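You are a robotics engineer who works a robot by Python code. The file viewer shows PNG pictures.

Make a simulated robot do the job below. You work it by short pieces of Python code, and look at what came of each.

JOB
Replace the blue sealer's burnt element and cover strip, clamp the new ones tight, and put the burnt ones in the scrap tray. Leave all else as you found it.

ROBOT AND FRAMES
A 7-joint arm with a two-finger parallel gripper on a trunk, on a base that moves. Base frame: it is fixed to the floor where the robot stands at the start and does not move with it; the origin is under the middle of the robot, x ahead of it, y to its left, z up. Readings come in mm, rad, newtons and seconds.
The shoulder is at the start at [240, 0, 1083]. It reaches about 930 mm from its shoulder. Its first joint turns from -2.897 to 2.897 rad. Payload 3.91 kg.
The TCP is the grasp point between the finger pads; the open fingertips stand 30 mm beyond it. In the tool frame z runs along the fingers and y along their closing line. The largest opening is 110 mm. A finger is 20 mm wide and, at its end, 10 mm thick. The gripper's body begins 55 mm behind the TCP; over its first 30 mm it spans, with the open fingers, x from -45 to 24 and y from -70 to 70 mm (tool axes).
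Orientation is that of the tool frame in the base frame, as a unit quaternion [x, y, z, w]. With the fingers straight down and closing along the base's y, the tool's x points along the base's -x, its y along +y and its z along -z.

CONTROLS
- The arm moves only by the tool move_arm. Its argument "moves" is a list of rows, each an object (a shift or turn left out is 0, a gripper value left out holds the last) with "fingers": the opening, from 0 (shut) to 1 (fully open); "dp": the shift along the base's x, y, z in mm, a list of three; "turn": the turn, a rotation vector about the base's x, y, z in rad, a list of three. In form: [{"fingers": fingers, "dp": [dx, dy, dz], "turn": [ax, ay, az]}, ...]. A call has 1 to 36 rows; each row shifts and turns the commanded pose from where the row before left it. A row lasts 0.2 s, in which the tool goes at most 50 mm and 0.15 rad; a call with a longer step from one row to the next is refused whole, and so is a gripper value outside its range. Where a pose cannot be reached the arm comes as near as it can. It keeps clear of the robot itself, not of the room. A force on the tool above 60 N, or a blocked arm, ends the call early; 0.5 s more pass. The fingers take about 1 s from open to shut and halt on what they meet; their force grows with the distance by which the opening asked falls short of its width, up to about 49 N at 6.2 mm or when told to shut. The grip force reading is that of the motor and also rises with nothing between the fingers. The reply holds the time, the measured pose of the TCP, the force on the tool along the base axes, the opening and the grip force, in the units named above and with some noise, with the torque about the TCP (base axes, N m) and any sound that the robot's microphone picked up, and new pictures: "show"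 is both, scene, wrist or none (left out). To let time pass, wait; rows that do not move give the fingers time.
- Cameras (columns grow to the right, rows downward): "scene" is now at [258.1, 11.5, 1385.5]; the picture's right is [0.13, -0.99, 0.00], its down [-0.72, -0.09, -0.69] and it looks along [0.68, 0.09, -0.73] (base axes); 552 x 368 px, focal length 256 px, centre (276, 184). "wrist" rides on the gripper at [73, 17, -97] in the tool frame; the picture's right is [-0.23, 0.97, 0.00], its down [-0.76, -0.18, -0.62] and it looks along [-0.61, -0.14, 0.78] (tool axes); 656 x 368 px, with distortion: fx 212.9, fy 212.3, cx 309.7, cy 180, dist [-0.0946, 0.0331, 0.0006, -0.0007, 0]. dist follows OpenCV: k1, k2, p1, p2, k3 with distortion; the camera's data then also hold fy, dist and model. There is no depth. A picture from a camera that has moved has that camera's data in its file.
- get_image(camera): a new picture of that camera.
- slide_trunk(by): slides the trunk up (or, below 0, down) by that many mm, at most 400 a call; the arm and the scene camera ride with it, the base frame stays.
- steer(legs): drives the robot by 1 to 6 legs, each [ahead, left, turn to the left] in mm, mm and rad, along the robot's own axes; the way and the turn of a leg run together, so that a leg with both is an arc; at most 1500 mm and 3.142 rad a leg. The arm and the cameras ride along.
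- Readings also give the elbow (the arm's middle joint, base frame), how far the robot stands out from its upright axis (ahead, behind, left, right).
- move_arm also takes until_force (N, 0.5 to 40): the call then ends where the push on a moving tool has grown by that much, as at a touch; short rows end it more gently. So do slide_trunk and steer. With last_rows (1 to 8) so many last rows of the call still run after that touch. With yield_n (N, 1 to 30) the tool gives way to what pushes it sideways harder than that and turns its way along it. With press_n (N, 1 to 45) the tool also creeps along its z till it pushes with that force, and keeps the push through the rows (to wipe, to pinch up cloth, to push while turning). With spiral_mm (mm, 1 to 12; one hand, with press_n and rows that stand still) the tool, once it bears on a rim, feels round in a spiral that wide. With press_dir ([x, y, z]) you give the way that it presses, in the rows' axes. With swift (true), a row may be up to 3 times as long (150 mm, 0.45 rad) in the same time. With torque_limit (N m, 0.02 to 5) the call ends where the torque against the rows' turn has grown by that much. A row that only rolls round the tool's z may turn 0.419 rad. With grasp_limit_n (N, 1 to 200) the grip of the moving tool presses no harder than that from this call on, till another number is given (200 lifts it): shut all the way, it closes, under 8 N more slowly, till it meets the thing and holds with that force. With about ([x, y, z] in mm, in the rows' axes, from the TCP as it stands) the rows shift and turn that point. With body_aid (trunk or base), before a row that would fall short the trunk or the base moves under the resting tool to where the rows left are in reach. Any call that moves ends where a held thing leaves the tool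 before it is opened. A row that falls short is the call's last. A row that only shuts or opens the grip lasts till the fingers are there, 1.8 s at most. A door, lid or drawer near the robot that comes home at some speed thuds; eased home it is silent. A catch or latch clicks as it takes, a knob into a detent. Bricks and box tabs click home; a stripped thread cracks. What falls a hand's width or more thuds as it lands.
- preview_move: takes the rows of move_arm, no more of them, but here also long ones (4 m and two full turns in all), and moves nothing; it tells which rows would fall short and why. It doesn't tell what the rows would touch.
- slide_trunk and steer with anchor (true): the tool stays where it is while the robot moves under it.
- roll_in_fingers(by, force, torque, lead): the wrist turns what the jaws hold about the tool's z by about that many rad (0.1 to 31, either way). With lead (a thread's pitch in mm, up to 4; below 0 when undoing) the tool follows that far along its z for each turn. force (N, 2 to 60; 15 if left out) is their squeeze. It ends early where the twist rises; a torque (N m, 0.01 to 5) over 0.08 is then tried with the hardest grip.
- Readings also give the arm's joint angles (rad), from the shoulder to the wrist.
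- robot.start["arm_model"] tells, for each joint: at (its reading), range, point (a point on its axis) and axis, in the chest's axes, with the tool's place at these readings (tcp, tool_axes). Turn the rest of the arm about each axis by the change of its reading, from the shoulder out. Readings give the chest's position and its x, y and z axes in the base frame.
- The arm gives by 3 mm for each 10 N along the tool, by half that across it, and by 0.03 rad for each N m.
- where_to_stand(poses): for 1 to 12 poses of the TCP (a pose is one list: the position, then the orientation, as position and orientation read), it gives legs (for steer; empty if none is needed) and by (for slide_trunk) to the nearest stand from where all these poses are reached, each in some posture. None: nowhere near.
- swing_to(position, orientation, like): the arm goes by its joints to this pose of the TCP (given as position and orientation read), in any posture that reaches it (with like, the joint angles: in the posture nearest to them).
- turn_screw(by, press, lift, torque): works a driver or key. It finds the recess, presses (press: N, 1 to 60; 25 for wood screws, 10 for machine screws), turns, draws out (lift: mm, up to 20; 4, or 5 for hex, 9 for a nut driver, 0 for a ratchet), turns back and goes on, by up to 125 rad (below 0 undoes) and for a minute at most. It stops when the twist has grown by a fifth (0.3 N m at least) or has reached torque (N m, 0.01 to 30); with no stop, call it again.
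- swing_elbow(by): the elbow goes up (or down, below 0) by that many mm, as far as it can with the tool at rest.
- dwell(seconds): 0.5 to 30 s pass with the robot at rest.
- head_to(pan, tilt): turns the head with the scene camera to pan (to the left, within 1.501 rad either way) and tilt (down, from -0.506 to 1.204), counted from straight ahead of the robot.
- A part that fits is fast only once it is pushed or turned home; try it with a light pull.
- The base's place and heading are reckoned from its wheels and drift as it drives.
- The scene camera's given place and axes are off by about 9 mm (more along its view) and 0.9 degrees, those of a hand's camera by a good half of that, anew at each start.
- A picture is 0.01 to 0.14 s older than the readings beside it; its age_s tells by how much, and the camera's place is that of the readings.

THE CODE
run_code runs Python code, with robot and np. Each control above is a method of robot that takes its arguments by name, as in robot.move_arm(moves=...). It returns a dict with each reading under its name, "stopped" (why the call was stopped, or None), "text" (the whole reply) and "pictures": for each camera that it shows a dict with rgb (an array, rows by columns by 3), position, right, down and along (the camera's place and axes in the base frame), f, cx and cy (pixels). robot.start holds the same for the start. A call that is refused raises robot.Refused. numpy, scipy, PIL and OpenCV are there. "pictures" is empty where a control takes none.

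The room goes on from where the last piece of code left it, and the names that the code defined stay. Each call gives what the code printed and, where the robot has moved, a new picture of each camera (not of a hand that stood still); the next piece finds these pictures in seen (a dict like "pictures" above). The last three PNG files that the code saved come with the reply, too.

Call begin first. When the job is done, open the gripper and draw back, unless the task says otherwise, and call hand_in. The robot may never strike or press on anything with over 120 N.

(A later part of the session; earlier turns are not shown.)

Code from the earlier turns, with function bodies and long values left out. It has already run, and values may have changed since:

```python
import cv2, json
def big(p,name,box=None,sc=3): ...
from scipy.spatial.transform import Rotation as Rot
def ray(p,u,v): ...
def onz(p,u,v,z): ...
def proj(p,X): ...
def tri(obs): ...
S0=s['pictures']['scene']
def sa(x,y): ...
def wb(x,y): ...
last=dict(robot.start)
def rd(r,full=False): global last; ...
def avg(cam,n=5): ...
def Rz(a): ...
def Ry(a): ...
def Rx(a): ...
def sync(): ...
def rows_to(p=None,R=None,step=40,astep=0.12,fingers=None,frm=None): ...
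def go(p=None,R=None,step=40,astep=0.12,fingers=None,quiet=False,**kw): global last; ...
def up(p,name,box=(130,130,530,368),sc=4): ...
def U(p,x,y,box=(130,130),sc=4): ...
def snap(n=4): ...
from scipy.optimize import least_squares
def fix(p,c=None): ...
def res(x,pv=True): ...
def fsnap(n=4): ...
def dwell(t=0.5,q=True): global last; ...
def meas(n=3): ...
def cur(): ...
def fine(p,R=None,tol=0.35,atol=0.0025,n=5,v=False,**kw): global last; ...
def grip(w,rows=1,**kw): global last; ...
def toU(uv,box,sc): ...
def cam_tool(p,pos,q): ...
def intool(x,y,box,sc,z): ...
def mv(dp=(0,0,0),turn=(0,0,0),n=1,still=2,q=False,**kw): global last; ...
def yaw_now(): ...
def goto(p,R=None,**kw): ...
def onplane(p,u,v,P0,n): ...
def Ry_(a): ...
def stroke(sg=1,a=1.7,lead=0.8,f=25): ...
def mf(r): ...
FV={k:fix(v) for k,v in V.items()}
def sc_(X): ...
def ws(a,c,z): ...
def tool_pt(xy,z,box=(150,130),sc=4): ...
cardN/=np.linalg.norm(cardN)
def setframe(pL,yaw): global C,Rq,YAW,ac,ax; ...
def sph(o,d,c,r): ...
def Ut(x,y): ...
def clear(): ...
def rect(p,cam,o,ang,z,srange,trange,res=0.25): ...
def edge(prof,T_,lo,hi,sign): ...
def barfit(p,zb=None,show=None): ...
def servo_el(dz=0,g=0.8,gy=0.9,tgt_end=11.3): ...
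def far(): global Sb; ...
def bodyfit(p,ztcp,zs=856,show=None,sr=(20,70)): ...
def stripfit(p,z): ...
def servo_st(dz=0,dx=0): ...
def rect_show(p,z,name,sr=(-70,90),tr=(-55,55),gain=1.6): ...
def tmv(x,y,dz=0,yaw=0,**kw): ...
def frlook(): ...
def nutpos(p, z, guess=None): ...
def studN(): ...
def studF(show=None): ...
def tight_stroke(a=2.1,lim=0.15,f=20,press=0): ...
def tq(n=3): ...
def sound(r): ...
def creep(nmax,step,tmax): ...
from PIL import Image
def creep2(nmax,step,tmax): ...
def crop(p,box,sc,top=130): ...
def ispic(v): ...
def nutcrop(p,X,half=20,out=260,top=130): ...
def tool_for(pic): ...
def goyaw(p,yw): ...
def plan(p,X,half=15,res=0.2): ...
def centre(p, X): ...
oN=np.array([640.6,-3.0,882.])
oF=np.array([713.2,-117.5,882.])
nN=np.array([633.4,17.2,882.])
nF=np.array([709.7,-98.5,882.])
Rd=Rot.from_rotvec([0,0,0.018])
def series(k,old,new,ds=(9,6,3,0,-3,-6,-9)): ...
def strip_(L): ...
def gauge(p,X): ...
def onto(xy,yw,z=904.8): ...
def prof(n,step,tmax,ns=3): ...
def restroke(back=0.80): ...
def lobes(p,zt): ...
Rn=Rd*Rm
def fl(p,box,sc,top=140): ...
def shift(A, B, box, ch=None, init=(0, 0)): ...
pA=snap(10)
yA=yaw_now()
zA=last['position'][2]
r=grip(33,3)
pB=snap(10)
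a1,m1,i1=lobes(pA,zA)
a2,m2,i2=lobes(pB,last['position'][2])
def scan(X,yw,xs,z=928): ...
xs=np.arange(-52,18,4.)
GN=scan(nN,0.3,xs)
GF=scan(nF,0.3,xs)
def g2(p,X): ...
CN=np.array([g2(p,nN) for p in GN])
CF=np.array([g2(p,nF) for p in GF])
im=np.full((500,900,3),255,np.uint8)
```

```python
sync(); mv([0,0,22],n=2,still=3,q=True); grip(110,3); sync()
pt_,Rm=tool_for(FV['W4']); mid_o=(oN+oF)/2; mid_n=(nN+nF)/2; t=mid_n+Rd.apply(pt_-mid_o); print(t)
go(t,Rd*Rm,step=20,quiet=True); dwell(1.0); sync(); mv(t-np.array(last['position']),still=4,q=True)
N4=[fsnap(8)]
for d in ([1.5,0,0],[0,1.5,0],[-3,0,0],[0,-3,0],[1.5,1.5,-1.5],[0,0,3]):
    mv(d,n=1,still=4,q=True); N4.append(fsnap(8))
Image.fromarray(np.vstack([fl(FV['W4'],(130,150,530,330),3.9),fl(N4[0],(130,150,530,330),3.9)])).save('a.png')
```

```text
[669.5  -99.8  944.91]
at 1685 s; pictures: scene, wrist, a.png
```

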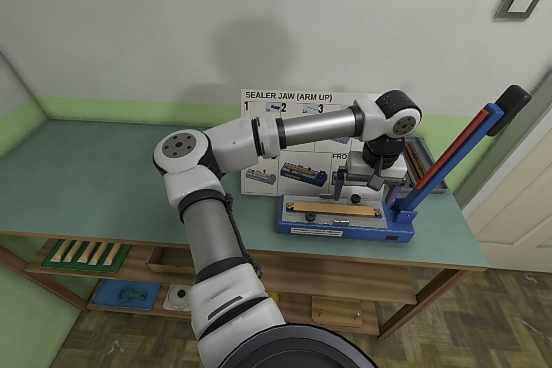

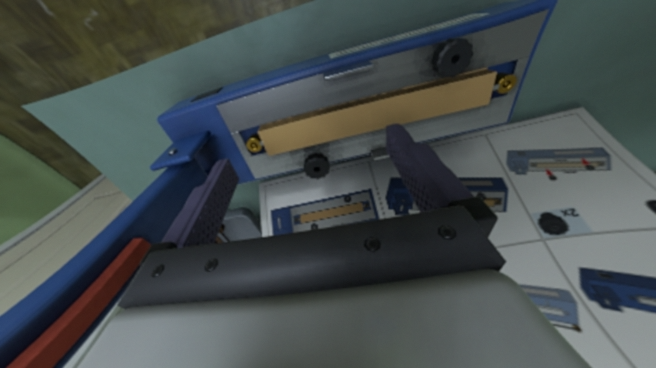

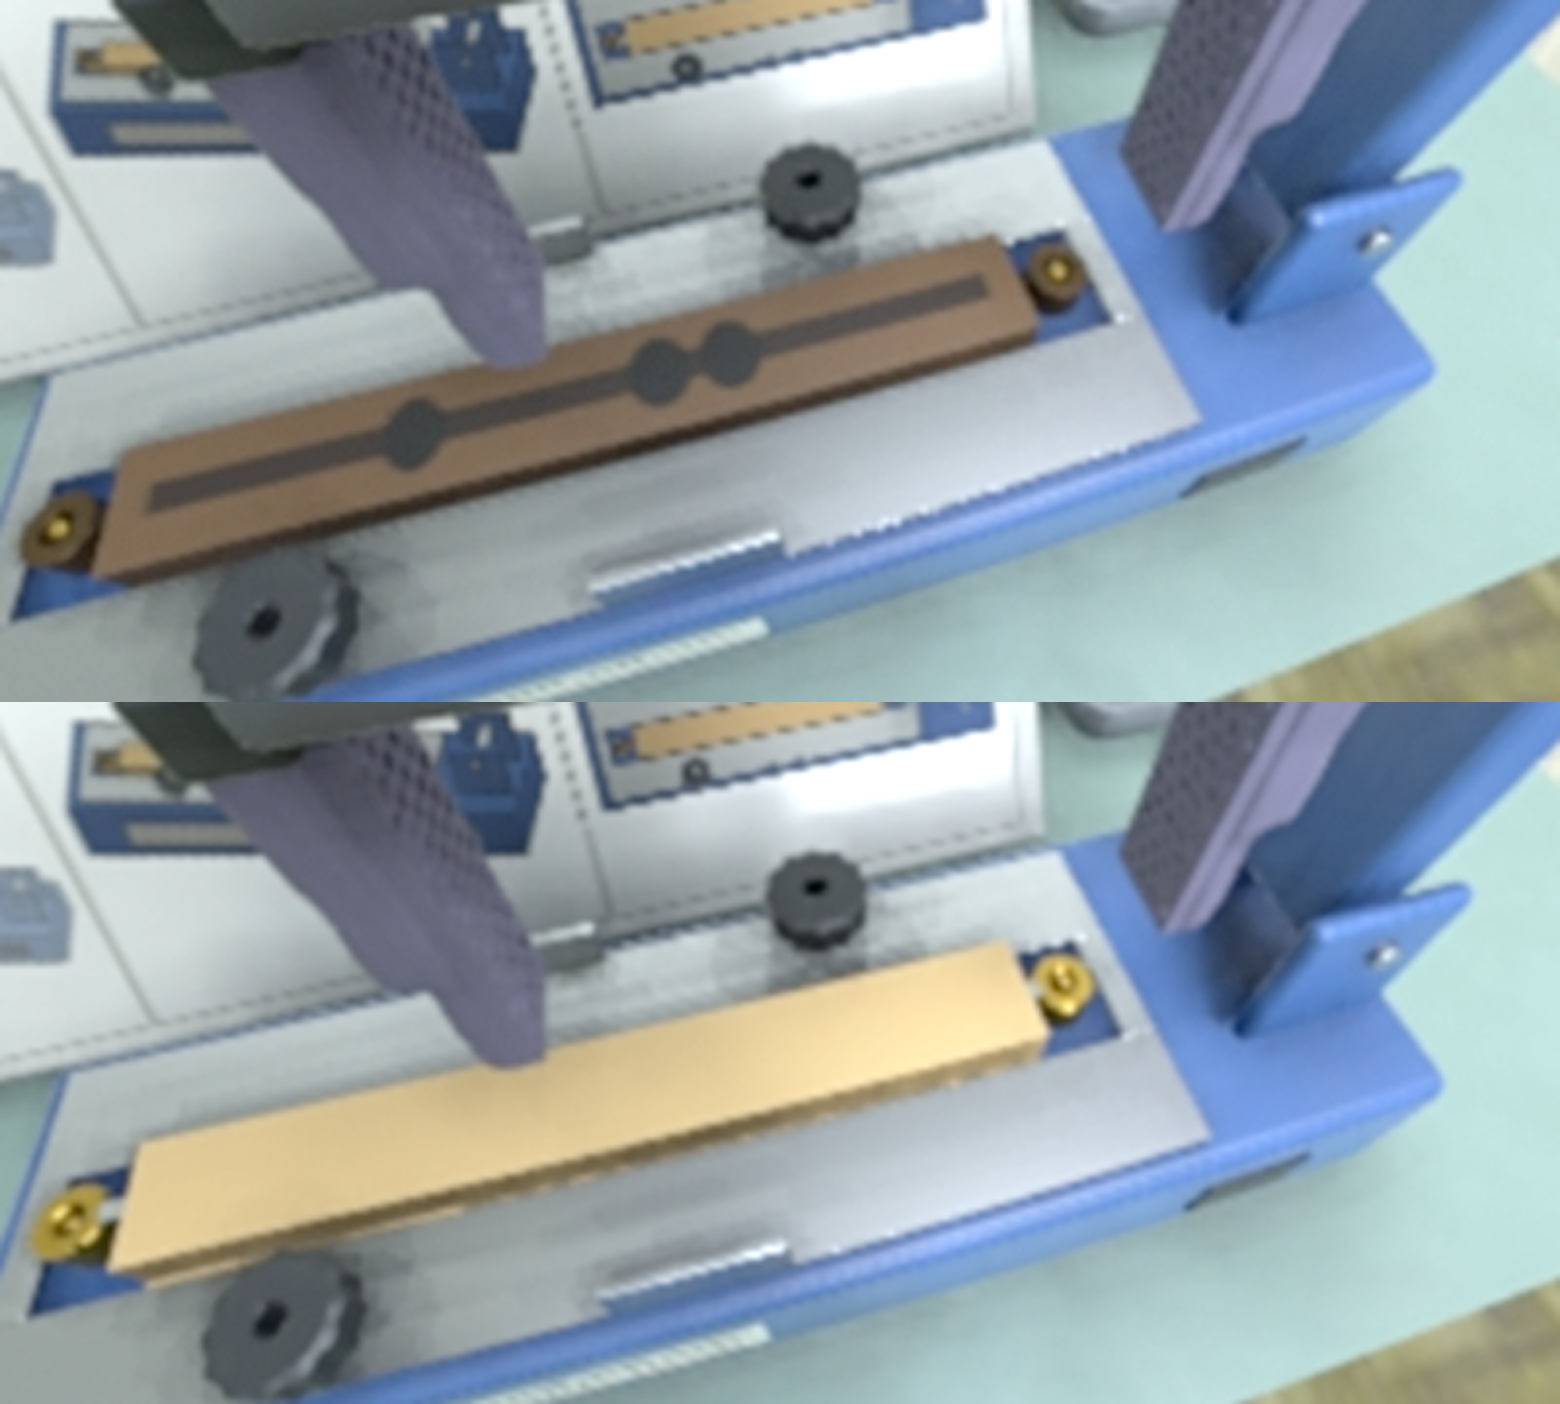

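```python
P0=FV['W4']; H_,W_=368,656
def c2f(x,y): return (130+x/3.9,150+y/3.9)
def bx(x0,y0,x1,y1):
    a=c2f(x0,y0); b=c2f(x1,y1); return (int(a[0]),int(a[1]),int(b[0]),int(b[1]))
ref={'bolt':(bx(1345,212,1410,275),878),'brTR':(bx(1420,155,1480,210),892),'brTL':(bx(1290,195,1345,240),892),'brBL':(bx(1215,290,1275,340),857),
     'baseR':(bx(1395,335,1455,405),855),'sock':(bx(1165,430,1320,505),835),'label':(bx(720,605,790,650),842),
     'card1':(bx(570,60,640,125),None),'card2':(bx(660,45,720,95),None),'card3':(bx(45,90,120,170),None),'card4':(bx(480,60,550,160),None),'card5':(bx(985,85,1050,140),None)}
tg_={'far':(bx(783,162,836,200),882),'near':(bx(232,595,296,652),882),'pinL':(bx(45,512,75,542),868),'pinR':(bx(1044,256,1074,286),868)}
def cen(b): return ((b[0]+b[2])/2.,(b[1]+b[3])/2.)
def unfl(u,v): return W_-u,H_-v
def at_z(p,u,v,z):
    o,d=ray(p,*unfl(u,v)); return o+d*(z-o[2])/d[2]
# card plane from its foot line and lean: triangulate a card patch between two far-apart new views
print(cardN)
SH=[]
for p in N4:
    s0,_=shift(P0,p,ref['bolt'][0],None,(1,1)); d={}
    for k,(b,z) in list(ref.items())+list(tg_.items()):
        best=min((shift(P0,p,b,None,s0+np.array(o)) for o in ((0,0),(2,-2),(0,-2.5))),key=lambda q:q[1]); d[k]=best[0]
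    SH.append(d)
for k in SH[0]: print(k,[np.round(d[k],2).tolist() for d in SH])
```

```text
[-0.86 -0.04  0.51]
bolt [[2.01, 3.26], [2.87, 4.06], [3.52, 3.93], [1.94, 1.82], [-1.1, 1.87], [2.49, 2.07], [0.6, 4.25]]
brTR [[2.47, 3.28], [3.26, 4.16], [4.18, 3.68], [1.87, 2.05], [-0.92, 2.04], [2.97, 2.02], [0.82, 4.3]]
brTL [[2.02, 3.2], [2.74, 4.28], [3.73, 3.75], [1.97, 1.62], [-1.36, 1.65], [2.33, 1.88], [0.64, 4.34]]
brBL [[1.76, 2.46], [2.32, 3.32], [3.3, 3.02], [1.73, 1.17], [-0.74, 1.17], [1.98, 1.76], [0.62, 3.2]]
baseR [[2.12, 3.28], [2.92, 4.22], [3.76, 3.78], [1.91, 1.92], [-0.64, 2.05], [2.63, 2.41], [0.83, 3.96]]
sock [[0.98, 3.1], [1.66, 4.03], [2.37, 3.64], [1.23, 1.49], [-1.27, 1.49], [1.28, 2.34], [-0.11, 3.6]]
label [[0.82, 0.91], [1.02, 2.09], [2.08, 1.68], [1.66, -1.06], [-1.22, -1.19], [0.12, 0.32], [0.63, 1.07]]
card1 [[2.44, 0.74], [2.52, 1.25], [3.27, 0.97], [3.25, -0.12], [1.22, -0.1], [1.84, -0.31], [2.49, 1.56]]
card2 [[2.03, 0.98], [2.32, 1.43], [3.1, 1.24], [3.19, 0.06], [1.01, 0.13], [1.75, -0.05], [2.27, 1.74]]
card3 [[4.52, -0.62], [4.32, 0.02], [5.24, -0.24], [6.21, -1.39], [4.16, -1.39], [3.38, -1.55], [5.39, 0.26]]
card4 [[2.58, 0.15], [2.64, 0.77], [3.4, 0.46], [3.44, -0.6], [1.49, -0.59], [1.97, -0.76], [2.72, 1.14]]
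card5 [[2.34, 1.74], [2.62, 2.12], [3.17, 1.93], [2.59, 0.97], [0.62, 1.0], [2.11, 0.82], [1.58, 2.33]]
far [[1.67, 1.17], [2.34, 2.17], [2.81, 1.39], [2.54, 0.17], [-0.29, 0.17], [1.36, 0.05], [1.61, 2.38]]
near [[1.56, -1.05], [1.71, 0.18], [3.05, -0.28], [3.8, -3.41], [0.66, -4.04], [0.43, -2.02], [2.75, -0.79]]
pinL [[0.13, 0.72], [3.55, -0.26], [0.82, 1.19], [2.52, -1.57], [-0.96, -1.84], [3.6, 4.75], [1.18, 0.8]]
pinR [[-0.74, 3.16], [4.29, 2.38], [5.35, 3.38], [0.97, -2.18], [-3.18, 1.66], [0.6, -2.56], [-1.55, 3.37]]
at 1685 s; pictures: none, as the robot has not moved
```

```python
def moved(p,x):
    q=dict(p); Rm=Rot.from_rotvec(x[3:6]*0.005); q['position']=np.array(p['position'])+x[:3]
    for k in ('right','down','along'): q[k]=Rm.apply(p[k])
    return q
foot=at_z(P0,*c2f(1035,135),815); print('foot',foot)
def X3(k,b,z,o_):
    if z is not None: return at_z(P0,*cen(b),z)
    o,d=ray(P0,*unfl(*cen(b))); return o+d*(np.dot(foot-o,cardN)+o_)/np.dot(d,cardN)
def resid(x,keys):
    out=[]
    for i,d in enumerate(SH):
        q=moved(P0,x[6*i:6*i+6]); Xs=np.array([X3(k,*ref[k],x[-1]) for k in keys])
        out.append((-(proj(q,Xs)-proj(P0,Xs))-np.array([d[k] for k in keys])).ravel()); out.append(x[6*i:6*i+6]*0.02)
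    return np.concatenate(out+[[x[-1]*0.01]])
for keys in (list(ref),[k for k in ref if not k.startswith('card')]):
    s_=least_squares(resid,np.zeros(6*len(SH)+1),args=(keys,)); print('rms',np.std(s_.fun).round(3),'off',s_.x[-1].round(1))
    for nm in ('far','near'):
        X=X3(nm,*tg_[nm],0)[None]; J=-(proj(P0,X+[0,0,1])-proj(P0,X))[0]; o=[]
        for i,d in enumerate(SH):
            e=d[nm]+(proj(moved(P0,s_.x[6*i:6*i+6]),X)-proj(P0,X))[0]; o.append((e@J/(J@J),np.cross(np.r_[J,0],np.r_[e,0])[2]/(J@J)))
        o=np.array(o); print(nm,'dz',o[:,0].round(2),'mean %.2f'%o[:,0].mean(),'cross %.2f'%o[:,1].mean(),'J',J.round(2))
```

```text
foot [ 762.91 -206.56  815.  ]
rms 0.141 off 1.6
far dz [0.52 0.2  0.9  0.17 0.21 0.4  0.21] mean 0.37 cross -0.07 J [-0.04 -0.64]
near dz [0.6  0.44 0.36 0.36 0.29 0.02 0.52] mean 0.37 cross 0.24 J [-0.83 -0.24]
rms 0.127 off 0.0
far dz [0.79 0.58 1.16 0.14 0.81 0.59 0.72] mean 0.68 cross -0.13 J [-0.04 -0.64]
near dz [1.21 1.23 0.93 0.1  1.07 0.45 1.34] mean 0.90 cross 0.03 J [-0.83 -0.24]
at 1685 s; pictures: none, as the robot has not moved
```

```python
sync(); grip(34,3); sync()
go([660,-30,948],Ry_(0.2),step=25,quiet=True); dwell(0.5)
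onto([633.4,17.0],0.2,z=906)
grip(0,3,grasp_limit_n=200); r=grip(0,2); rd(r)
LG=prof(7,-0.05,0.66,2)
for i in range(26):
    L=prof(1,0.04 if i<6 else 0.015,0.66,3)
    if L[-1][1]>0.66 or L[-1][2]>23.8: break
```

```text
pos [634.5, 17.8, 905.8] e [ 1.2 -0.8]
pos [633.3, 17.9, 904.6] e [ 0.6 -0.4]
pos [633.3, 17.9, 904.6] e [ 0.6 -0.4]
t 1698.4 pos [633.0, 17.1, 904.6] q [-0.101, 0.995, 0.001, -0.003] F [-0.5, 3.1, -0.2] T [0.14, 0.1, -0.01] w 23.0 gf 49.0 stop None
   > mean force: [-1.18, 3.26, 0.15]
   > joints allow a turn about the tool's z of: [1.047, -4.712]
yaw 0.244 T -0.275 w 23.0 gf 49 [-0.21  3.35  0.39] []
yaw 0.291 T -0.375 w 23.1 gf 49 [-0.32  4.05  0.27] []
yaw 0.339 T -0.295 w 23.3 gf 49 [-0.18  3.83  0.49] []
yaw 0.392 T -0.560 w 23.3 gf 49 [1.68 3.58 0.49] []
yaw 0.441 T -0.640 w 23.4 gf 49 [-0.07  3.87  0.23] []
yaw 0.493 T -0.490 w 23.4 gf 49 [-0.22  3.2   0.28] []
yaw 0.540 T -0.520 w 23.5 gf 49 [-0.43  2.63  0.3 ] []
yaw 0.516 T -0.050 w 23.4 gf 49 [-1.74  2.99  0.01] []
yaw 0.471 T -0.013 w 23.0 gf 49 [-0.12  0.75  0.22] []
yaw 0.438 T 0.217 w 23.1 gf 49 [0.29 0.36 0.09] []
yaw 0.401 T 0.367 w 23.1 gf 49 [-0.38  0.48 -0.48] []
yaw 0.360 T 0.497 w 23.1 gf 49 [0.11 0.37 0.16] []
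yaw 0.323 T 0.537 w 23.2 gf 49 [-1.56  3.06  0.31] []
yaw 0.303 T 0.460 w 23.2 gf 49 [-0.92  3.4   0.13] []
yaw 0.293 T 0.353 w 23.2 gf 48 [-0.59  3.11  0.21] []
yaw 0.275 T 0.480 w 23.2 gf 49 [-1.04  4.16  0.34] []
yaw 0.265 T 0.317 w 23.2 gf 49 [-0.28  3.46  0.15] []
yaw 0.247 T 0.377 w 23.2 gf 49 [-0.79  0.49 -0.19] []
yaw 0.235 T 0.420 w 23.2 gf 49 [-0.95  3.08  0.22] []
yaw 0.216 T 0.433 w 23.2 gf 49 [-0.33  3.77 -0.15] []
yaw 0.202 T 0.407 w 23.2 gf 49 [-1.07  3.75  0.04] []
yaw 0.186 T 0.373 w 23.2 gf 48 [-0.86  3.22  0.05] []
yaw 0.170 T 0.303 w 23.2 gf 49 [-1.27  4.12 -0.26] []
yaw 0.164 T 0.663 w 23.2 gf 49 [-0.9   3.04  0.27] []
at 1733 s; pictures: scene, wrist
```

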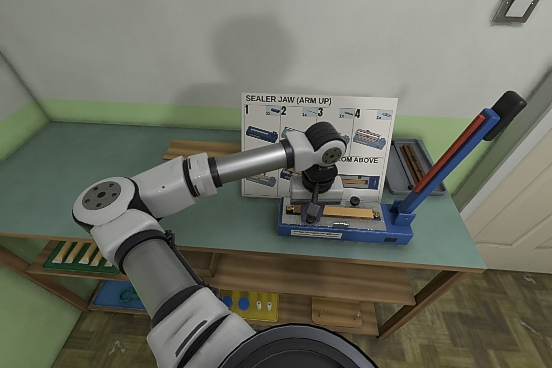

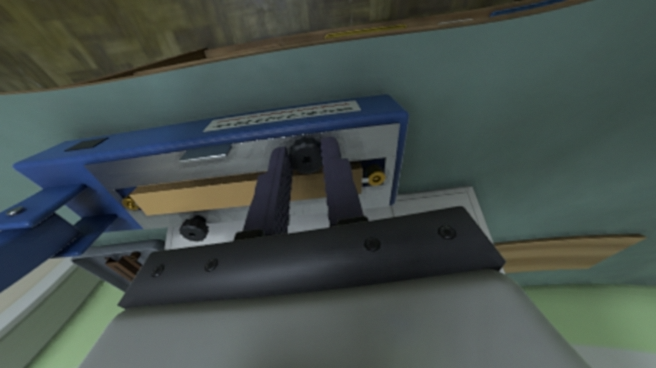

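```python
print([dwell(0.5)['ft_torque'][2] for i in range(6)])
for i in range(3):
    L=prof(1,0.008,0.7,6)
    if L[-1][1]>0.66 or L[-1][2]>23.7: break
```

```text
[0.49, 0.51, 0.6, 0.41, 0.42, 0.46]
yaw 0.152 T 0.500 w 23.4 gf 49 [-1.37  3.03 -0.11] []
yaw 0.150 T 0.485 w 23.4 gf 49 [-0.27 -1.62 -0.01] []
yaw 0.142 T 0.620 w 23.5 gf 49 [-1.44  2.1  -0.12] []
at 1745 s; pictures: scene, wrist
```

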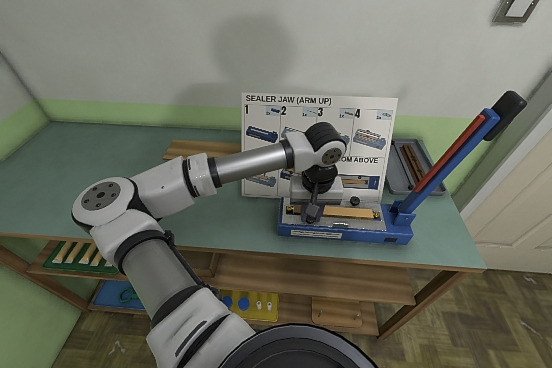

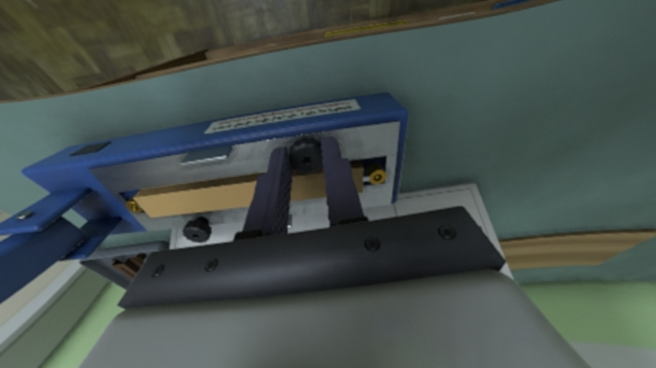

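```python
r=grip(35,3); print(sound(r)); sync()
mv([0,0,42],n=3,still=3,q=True)
goyaw([655,5,947],2.95)
onto([709.7,-97.8],2.95,z=905.5)
grip(0,3,grasp_limit_n=200); r=grip(0,2); rd(r)
L=prof(14,0.012,0.4,3)
```

```text
[]
pos [710.3, -98.2, 905.0] e [-0.8  0.4]
pos [710.3, -98.2, 905.0] e [-0.8  0.4]
pos [709.2, -98.2, 904.0] e [0.2 0. ]
t 1763.3 pos [709.2, -98.1, 904.1] q [0.995, -0.097, -0.001, -0.001] F [0.6, 0.8, 0.2] T [0.03, 0.0, -0.02] w 23.1 gf 48.8 stop None
   > mean force: [0.3, 0.51, 0.26]
   > joints allow a turn about the tool's z of: [4.014, -2.094]
yaw 2.945 T 0.163 w 23.1 gf 49 [-0.26 -0.06  0.07] []
yaw 2.935 T 0.290 w 23.1 gf 49 [-0.17 -0.64  0.59] []
yaw 2.927 T 0.347 w 23.1 gf 49 [-0.75 -0.21 -0.53] []
yaw 2.917 T 0.490 w 23.1 gf 49 [-0.61 -0.77 -0.4 ] []
at 1770 s; pictures: scene, wrist
```

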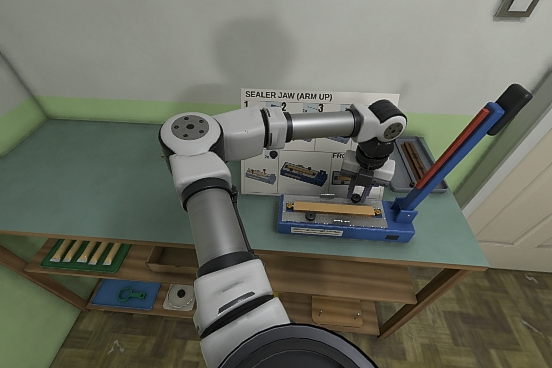

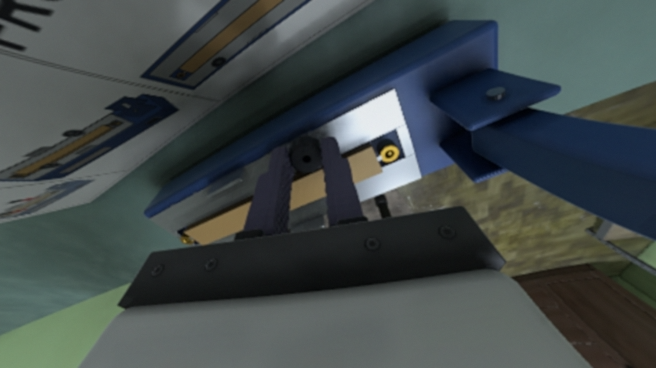

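```python
r=grip(36,3); print(sound(r)); sync()
mv([0,0,44],n=3,still=3,q=True)
go([665,-10,950],Ry_(2.92),step=25,quiet=True); dwell(0.5)
goyaw([665,-10,950],0.3); grip(70,3); sync()
go(ws(0,-22,950),Ry_(0.3),step=25); dwell(0.5)
p=snap(10)
Image.fromarray(fl(p,(150,170,540,345),4,190)).save('a.png')
```

```text
[]
t 1782.5 pos [648.5, -41.5, 949.3] q [-0.15, 0.989, 0.002, -0.001] F [-0.6, -0.9, 0.4] T [0.0, 0.03, -0.01] w 69.9 gf 0.1 stop None
   > joints allow a turn about the tool's z of: [1.396, -4.712]
at 1783 s; pictures: scene, wrist, a.png
```

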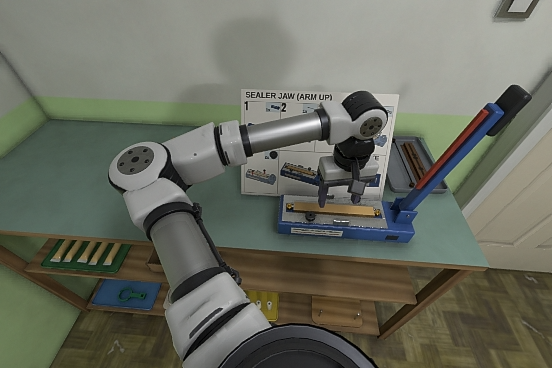

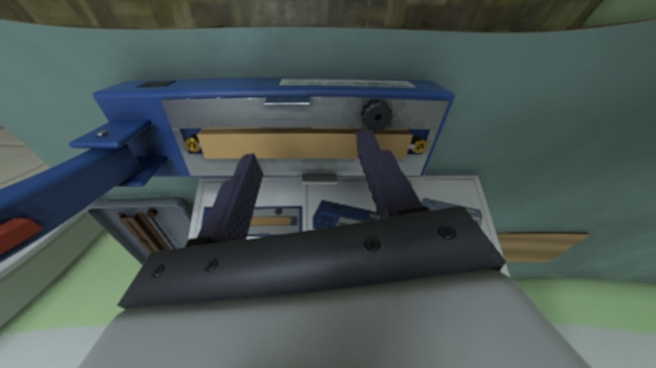

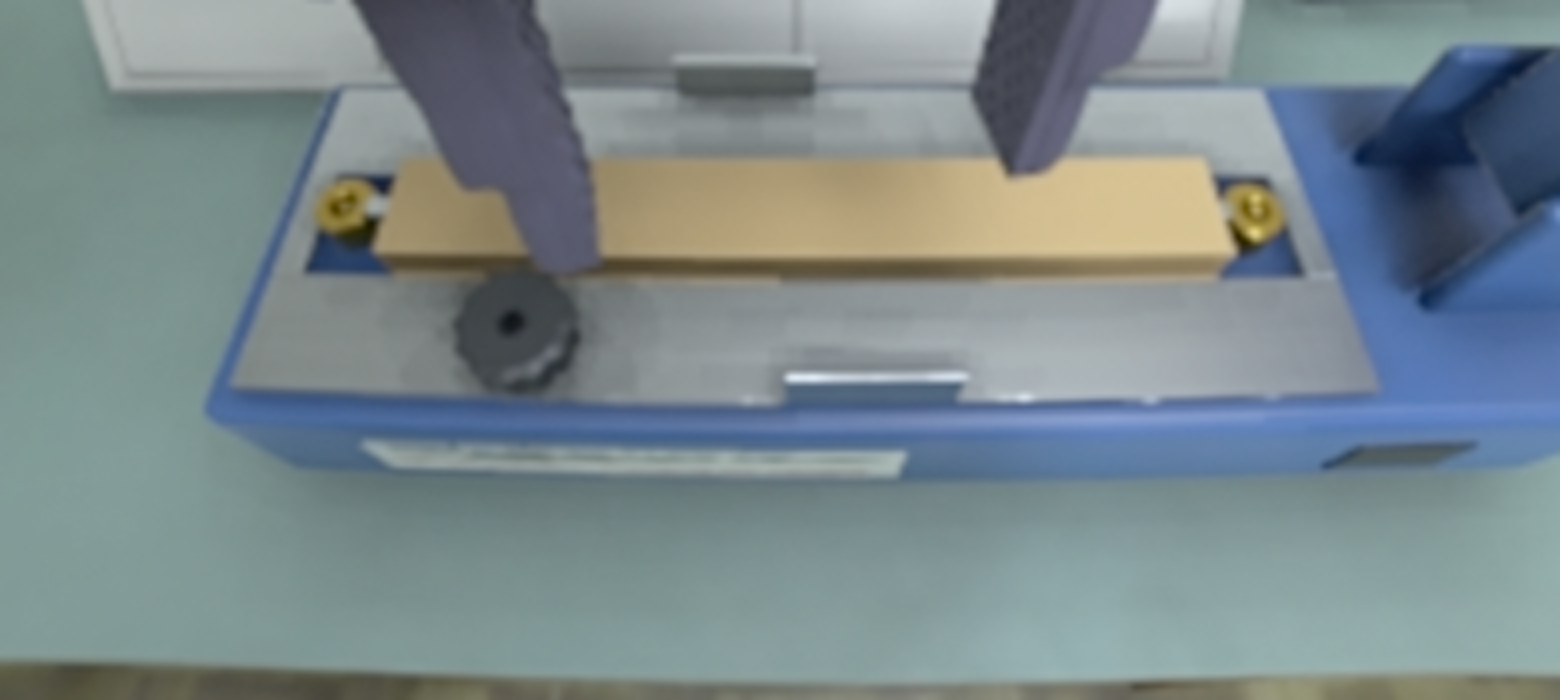

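```python
sync(); go([600,-20,1010],Ry_(0.1),step=25,quiet=True); dwell(0.5); sync()
go([530,-30,1120],Ry_(0.0),step=30,quiet=True); grip(110,4); dwell(1.0); rd(last)
Sf=avg('scene',6); Wf_=snap(6)
def bigs(p,box,sc): return cv2.resize(p['rgb'][box[1]:box[3],box[0]:box[2]],None,fx=sc,fy=sc,interpolation=cv2.INTER_CUBIC)
Image.fromarray(np.vstack([bigs(S0,(0,60,552,340),2.5),bigs(Sf,(0,60,552,340),2.5)])).save('b.png')
Image.fromarray(fl(Wf_,(130,130,600,330),3.3,200)).save('c.png')
```

```text
t 1788.9 pos [530.2, -30.0, 1121.5] q [0.001, 1.0, -0.001, -0.002] F [0.4, -0.5, -0.2] T [-0.01, -0.02, -0.04] w 109.8 gf 0.1 stop None
   > mean force: [0.19, -0.08, -0.18]
at 1789 s; pictures: scene, wrist, b.png, c.png
```

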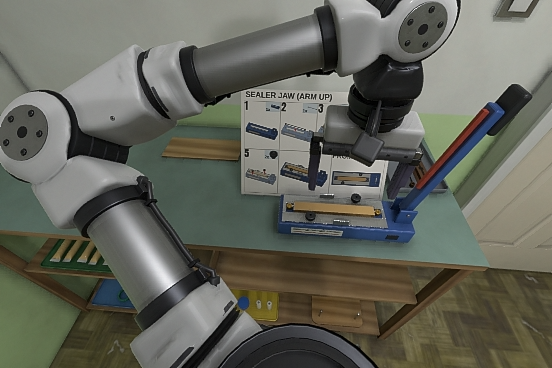

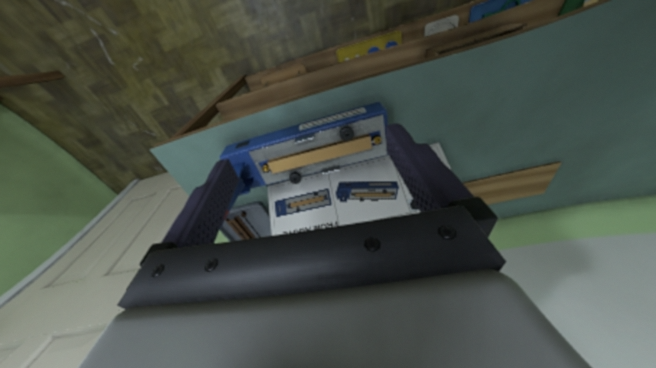

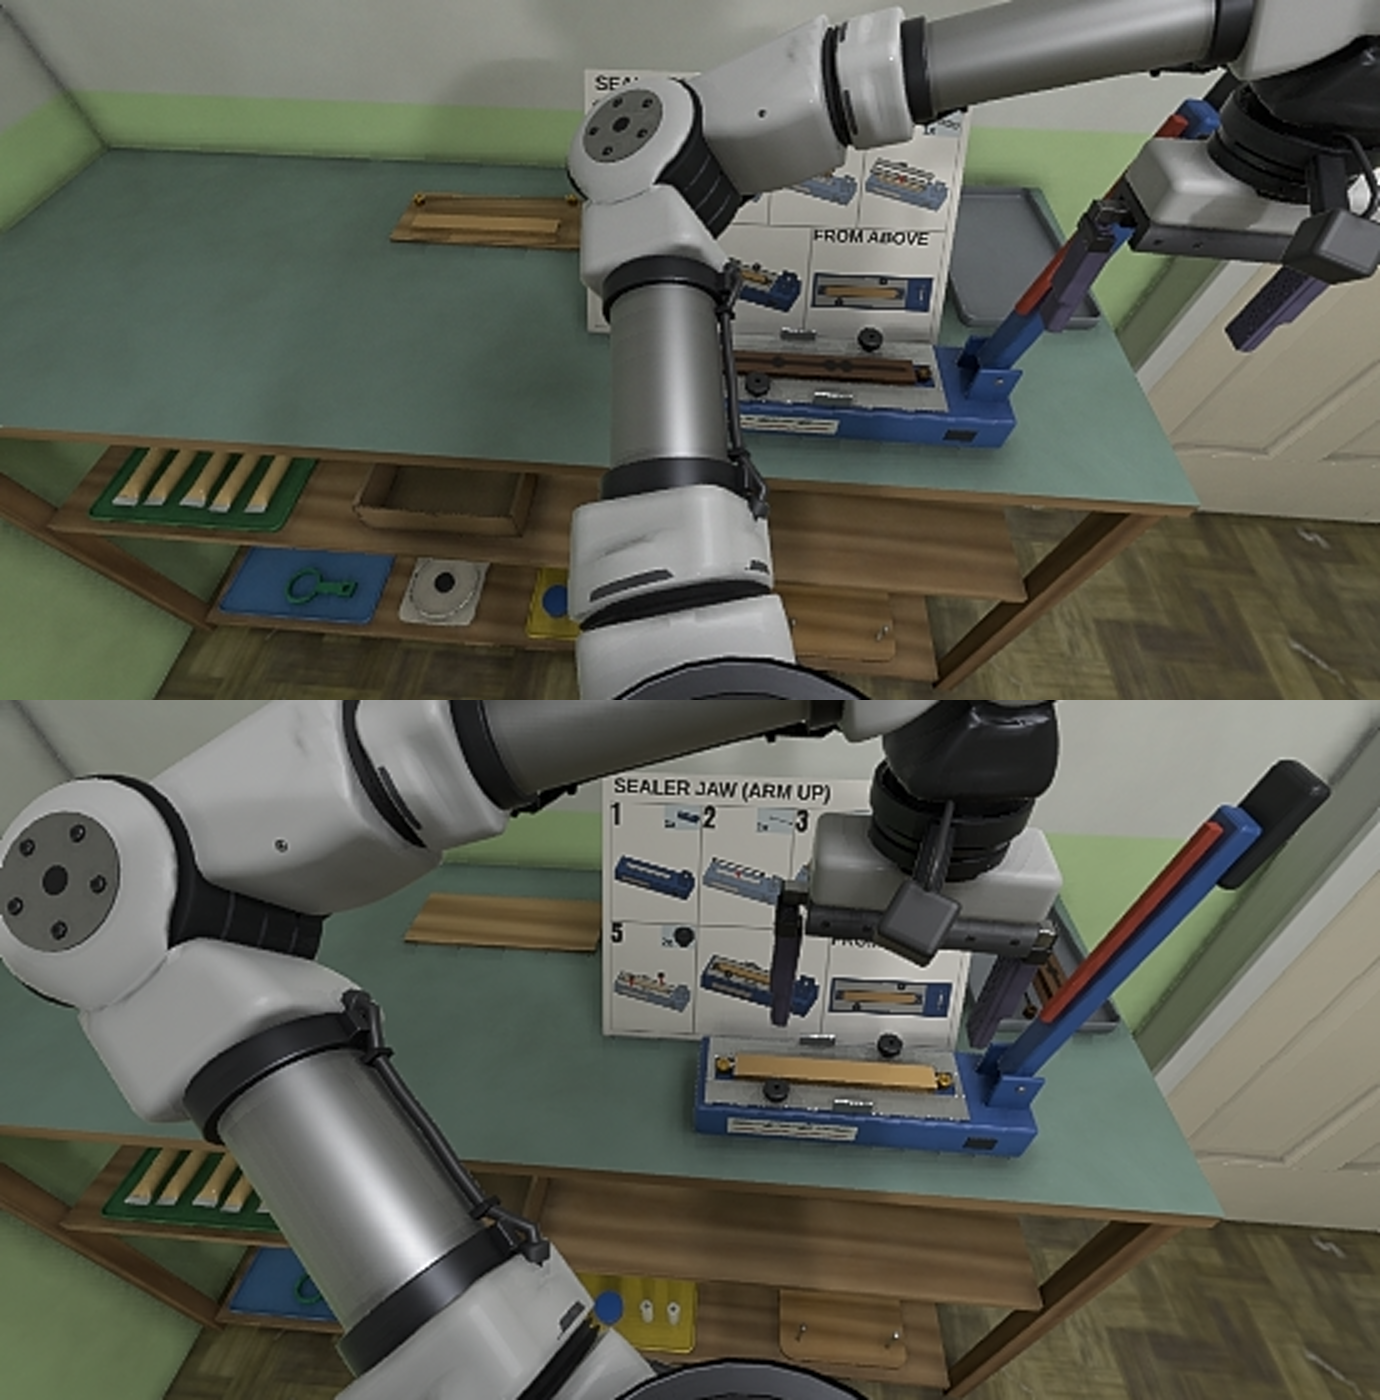

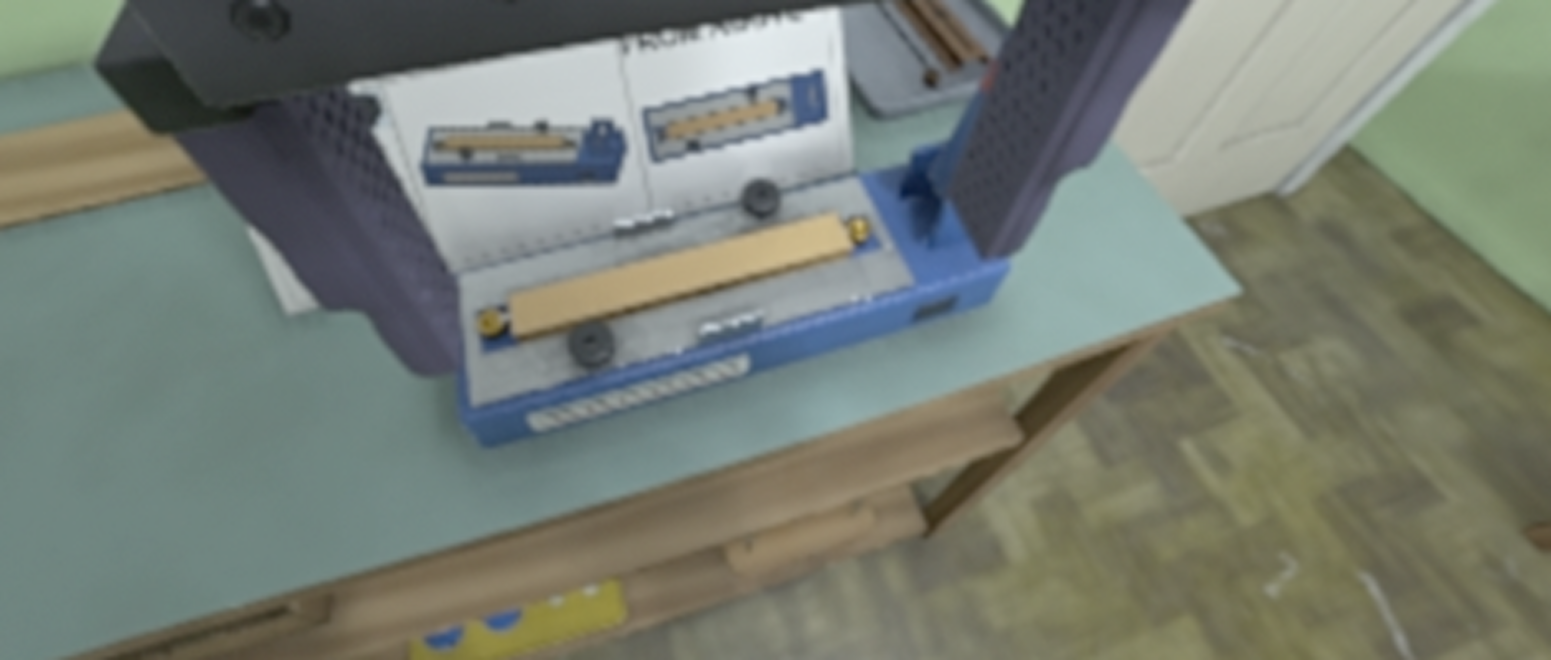

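Request:
hand_in()

```text
Handed in.
```

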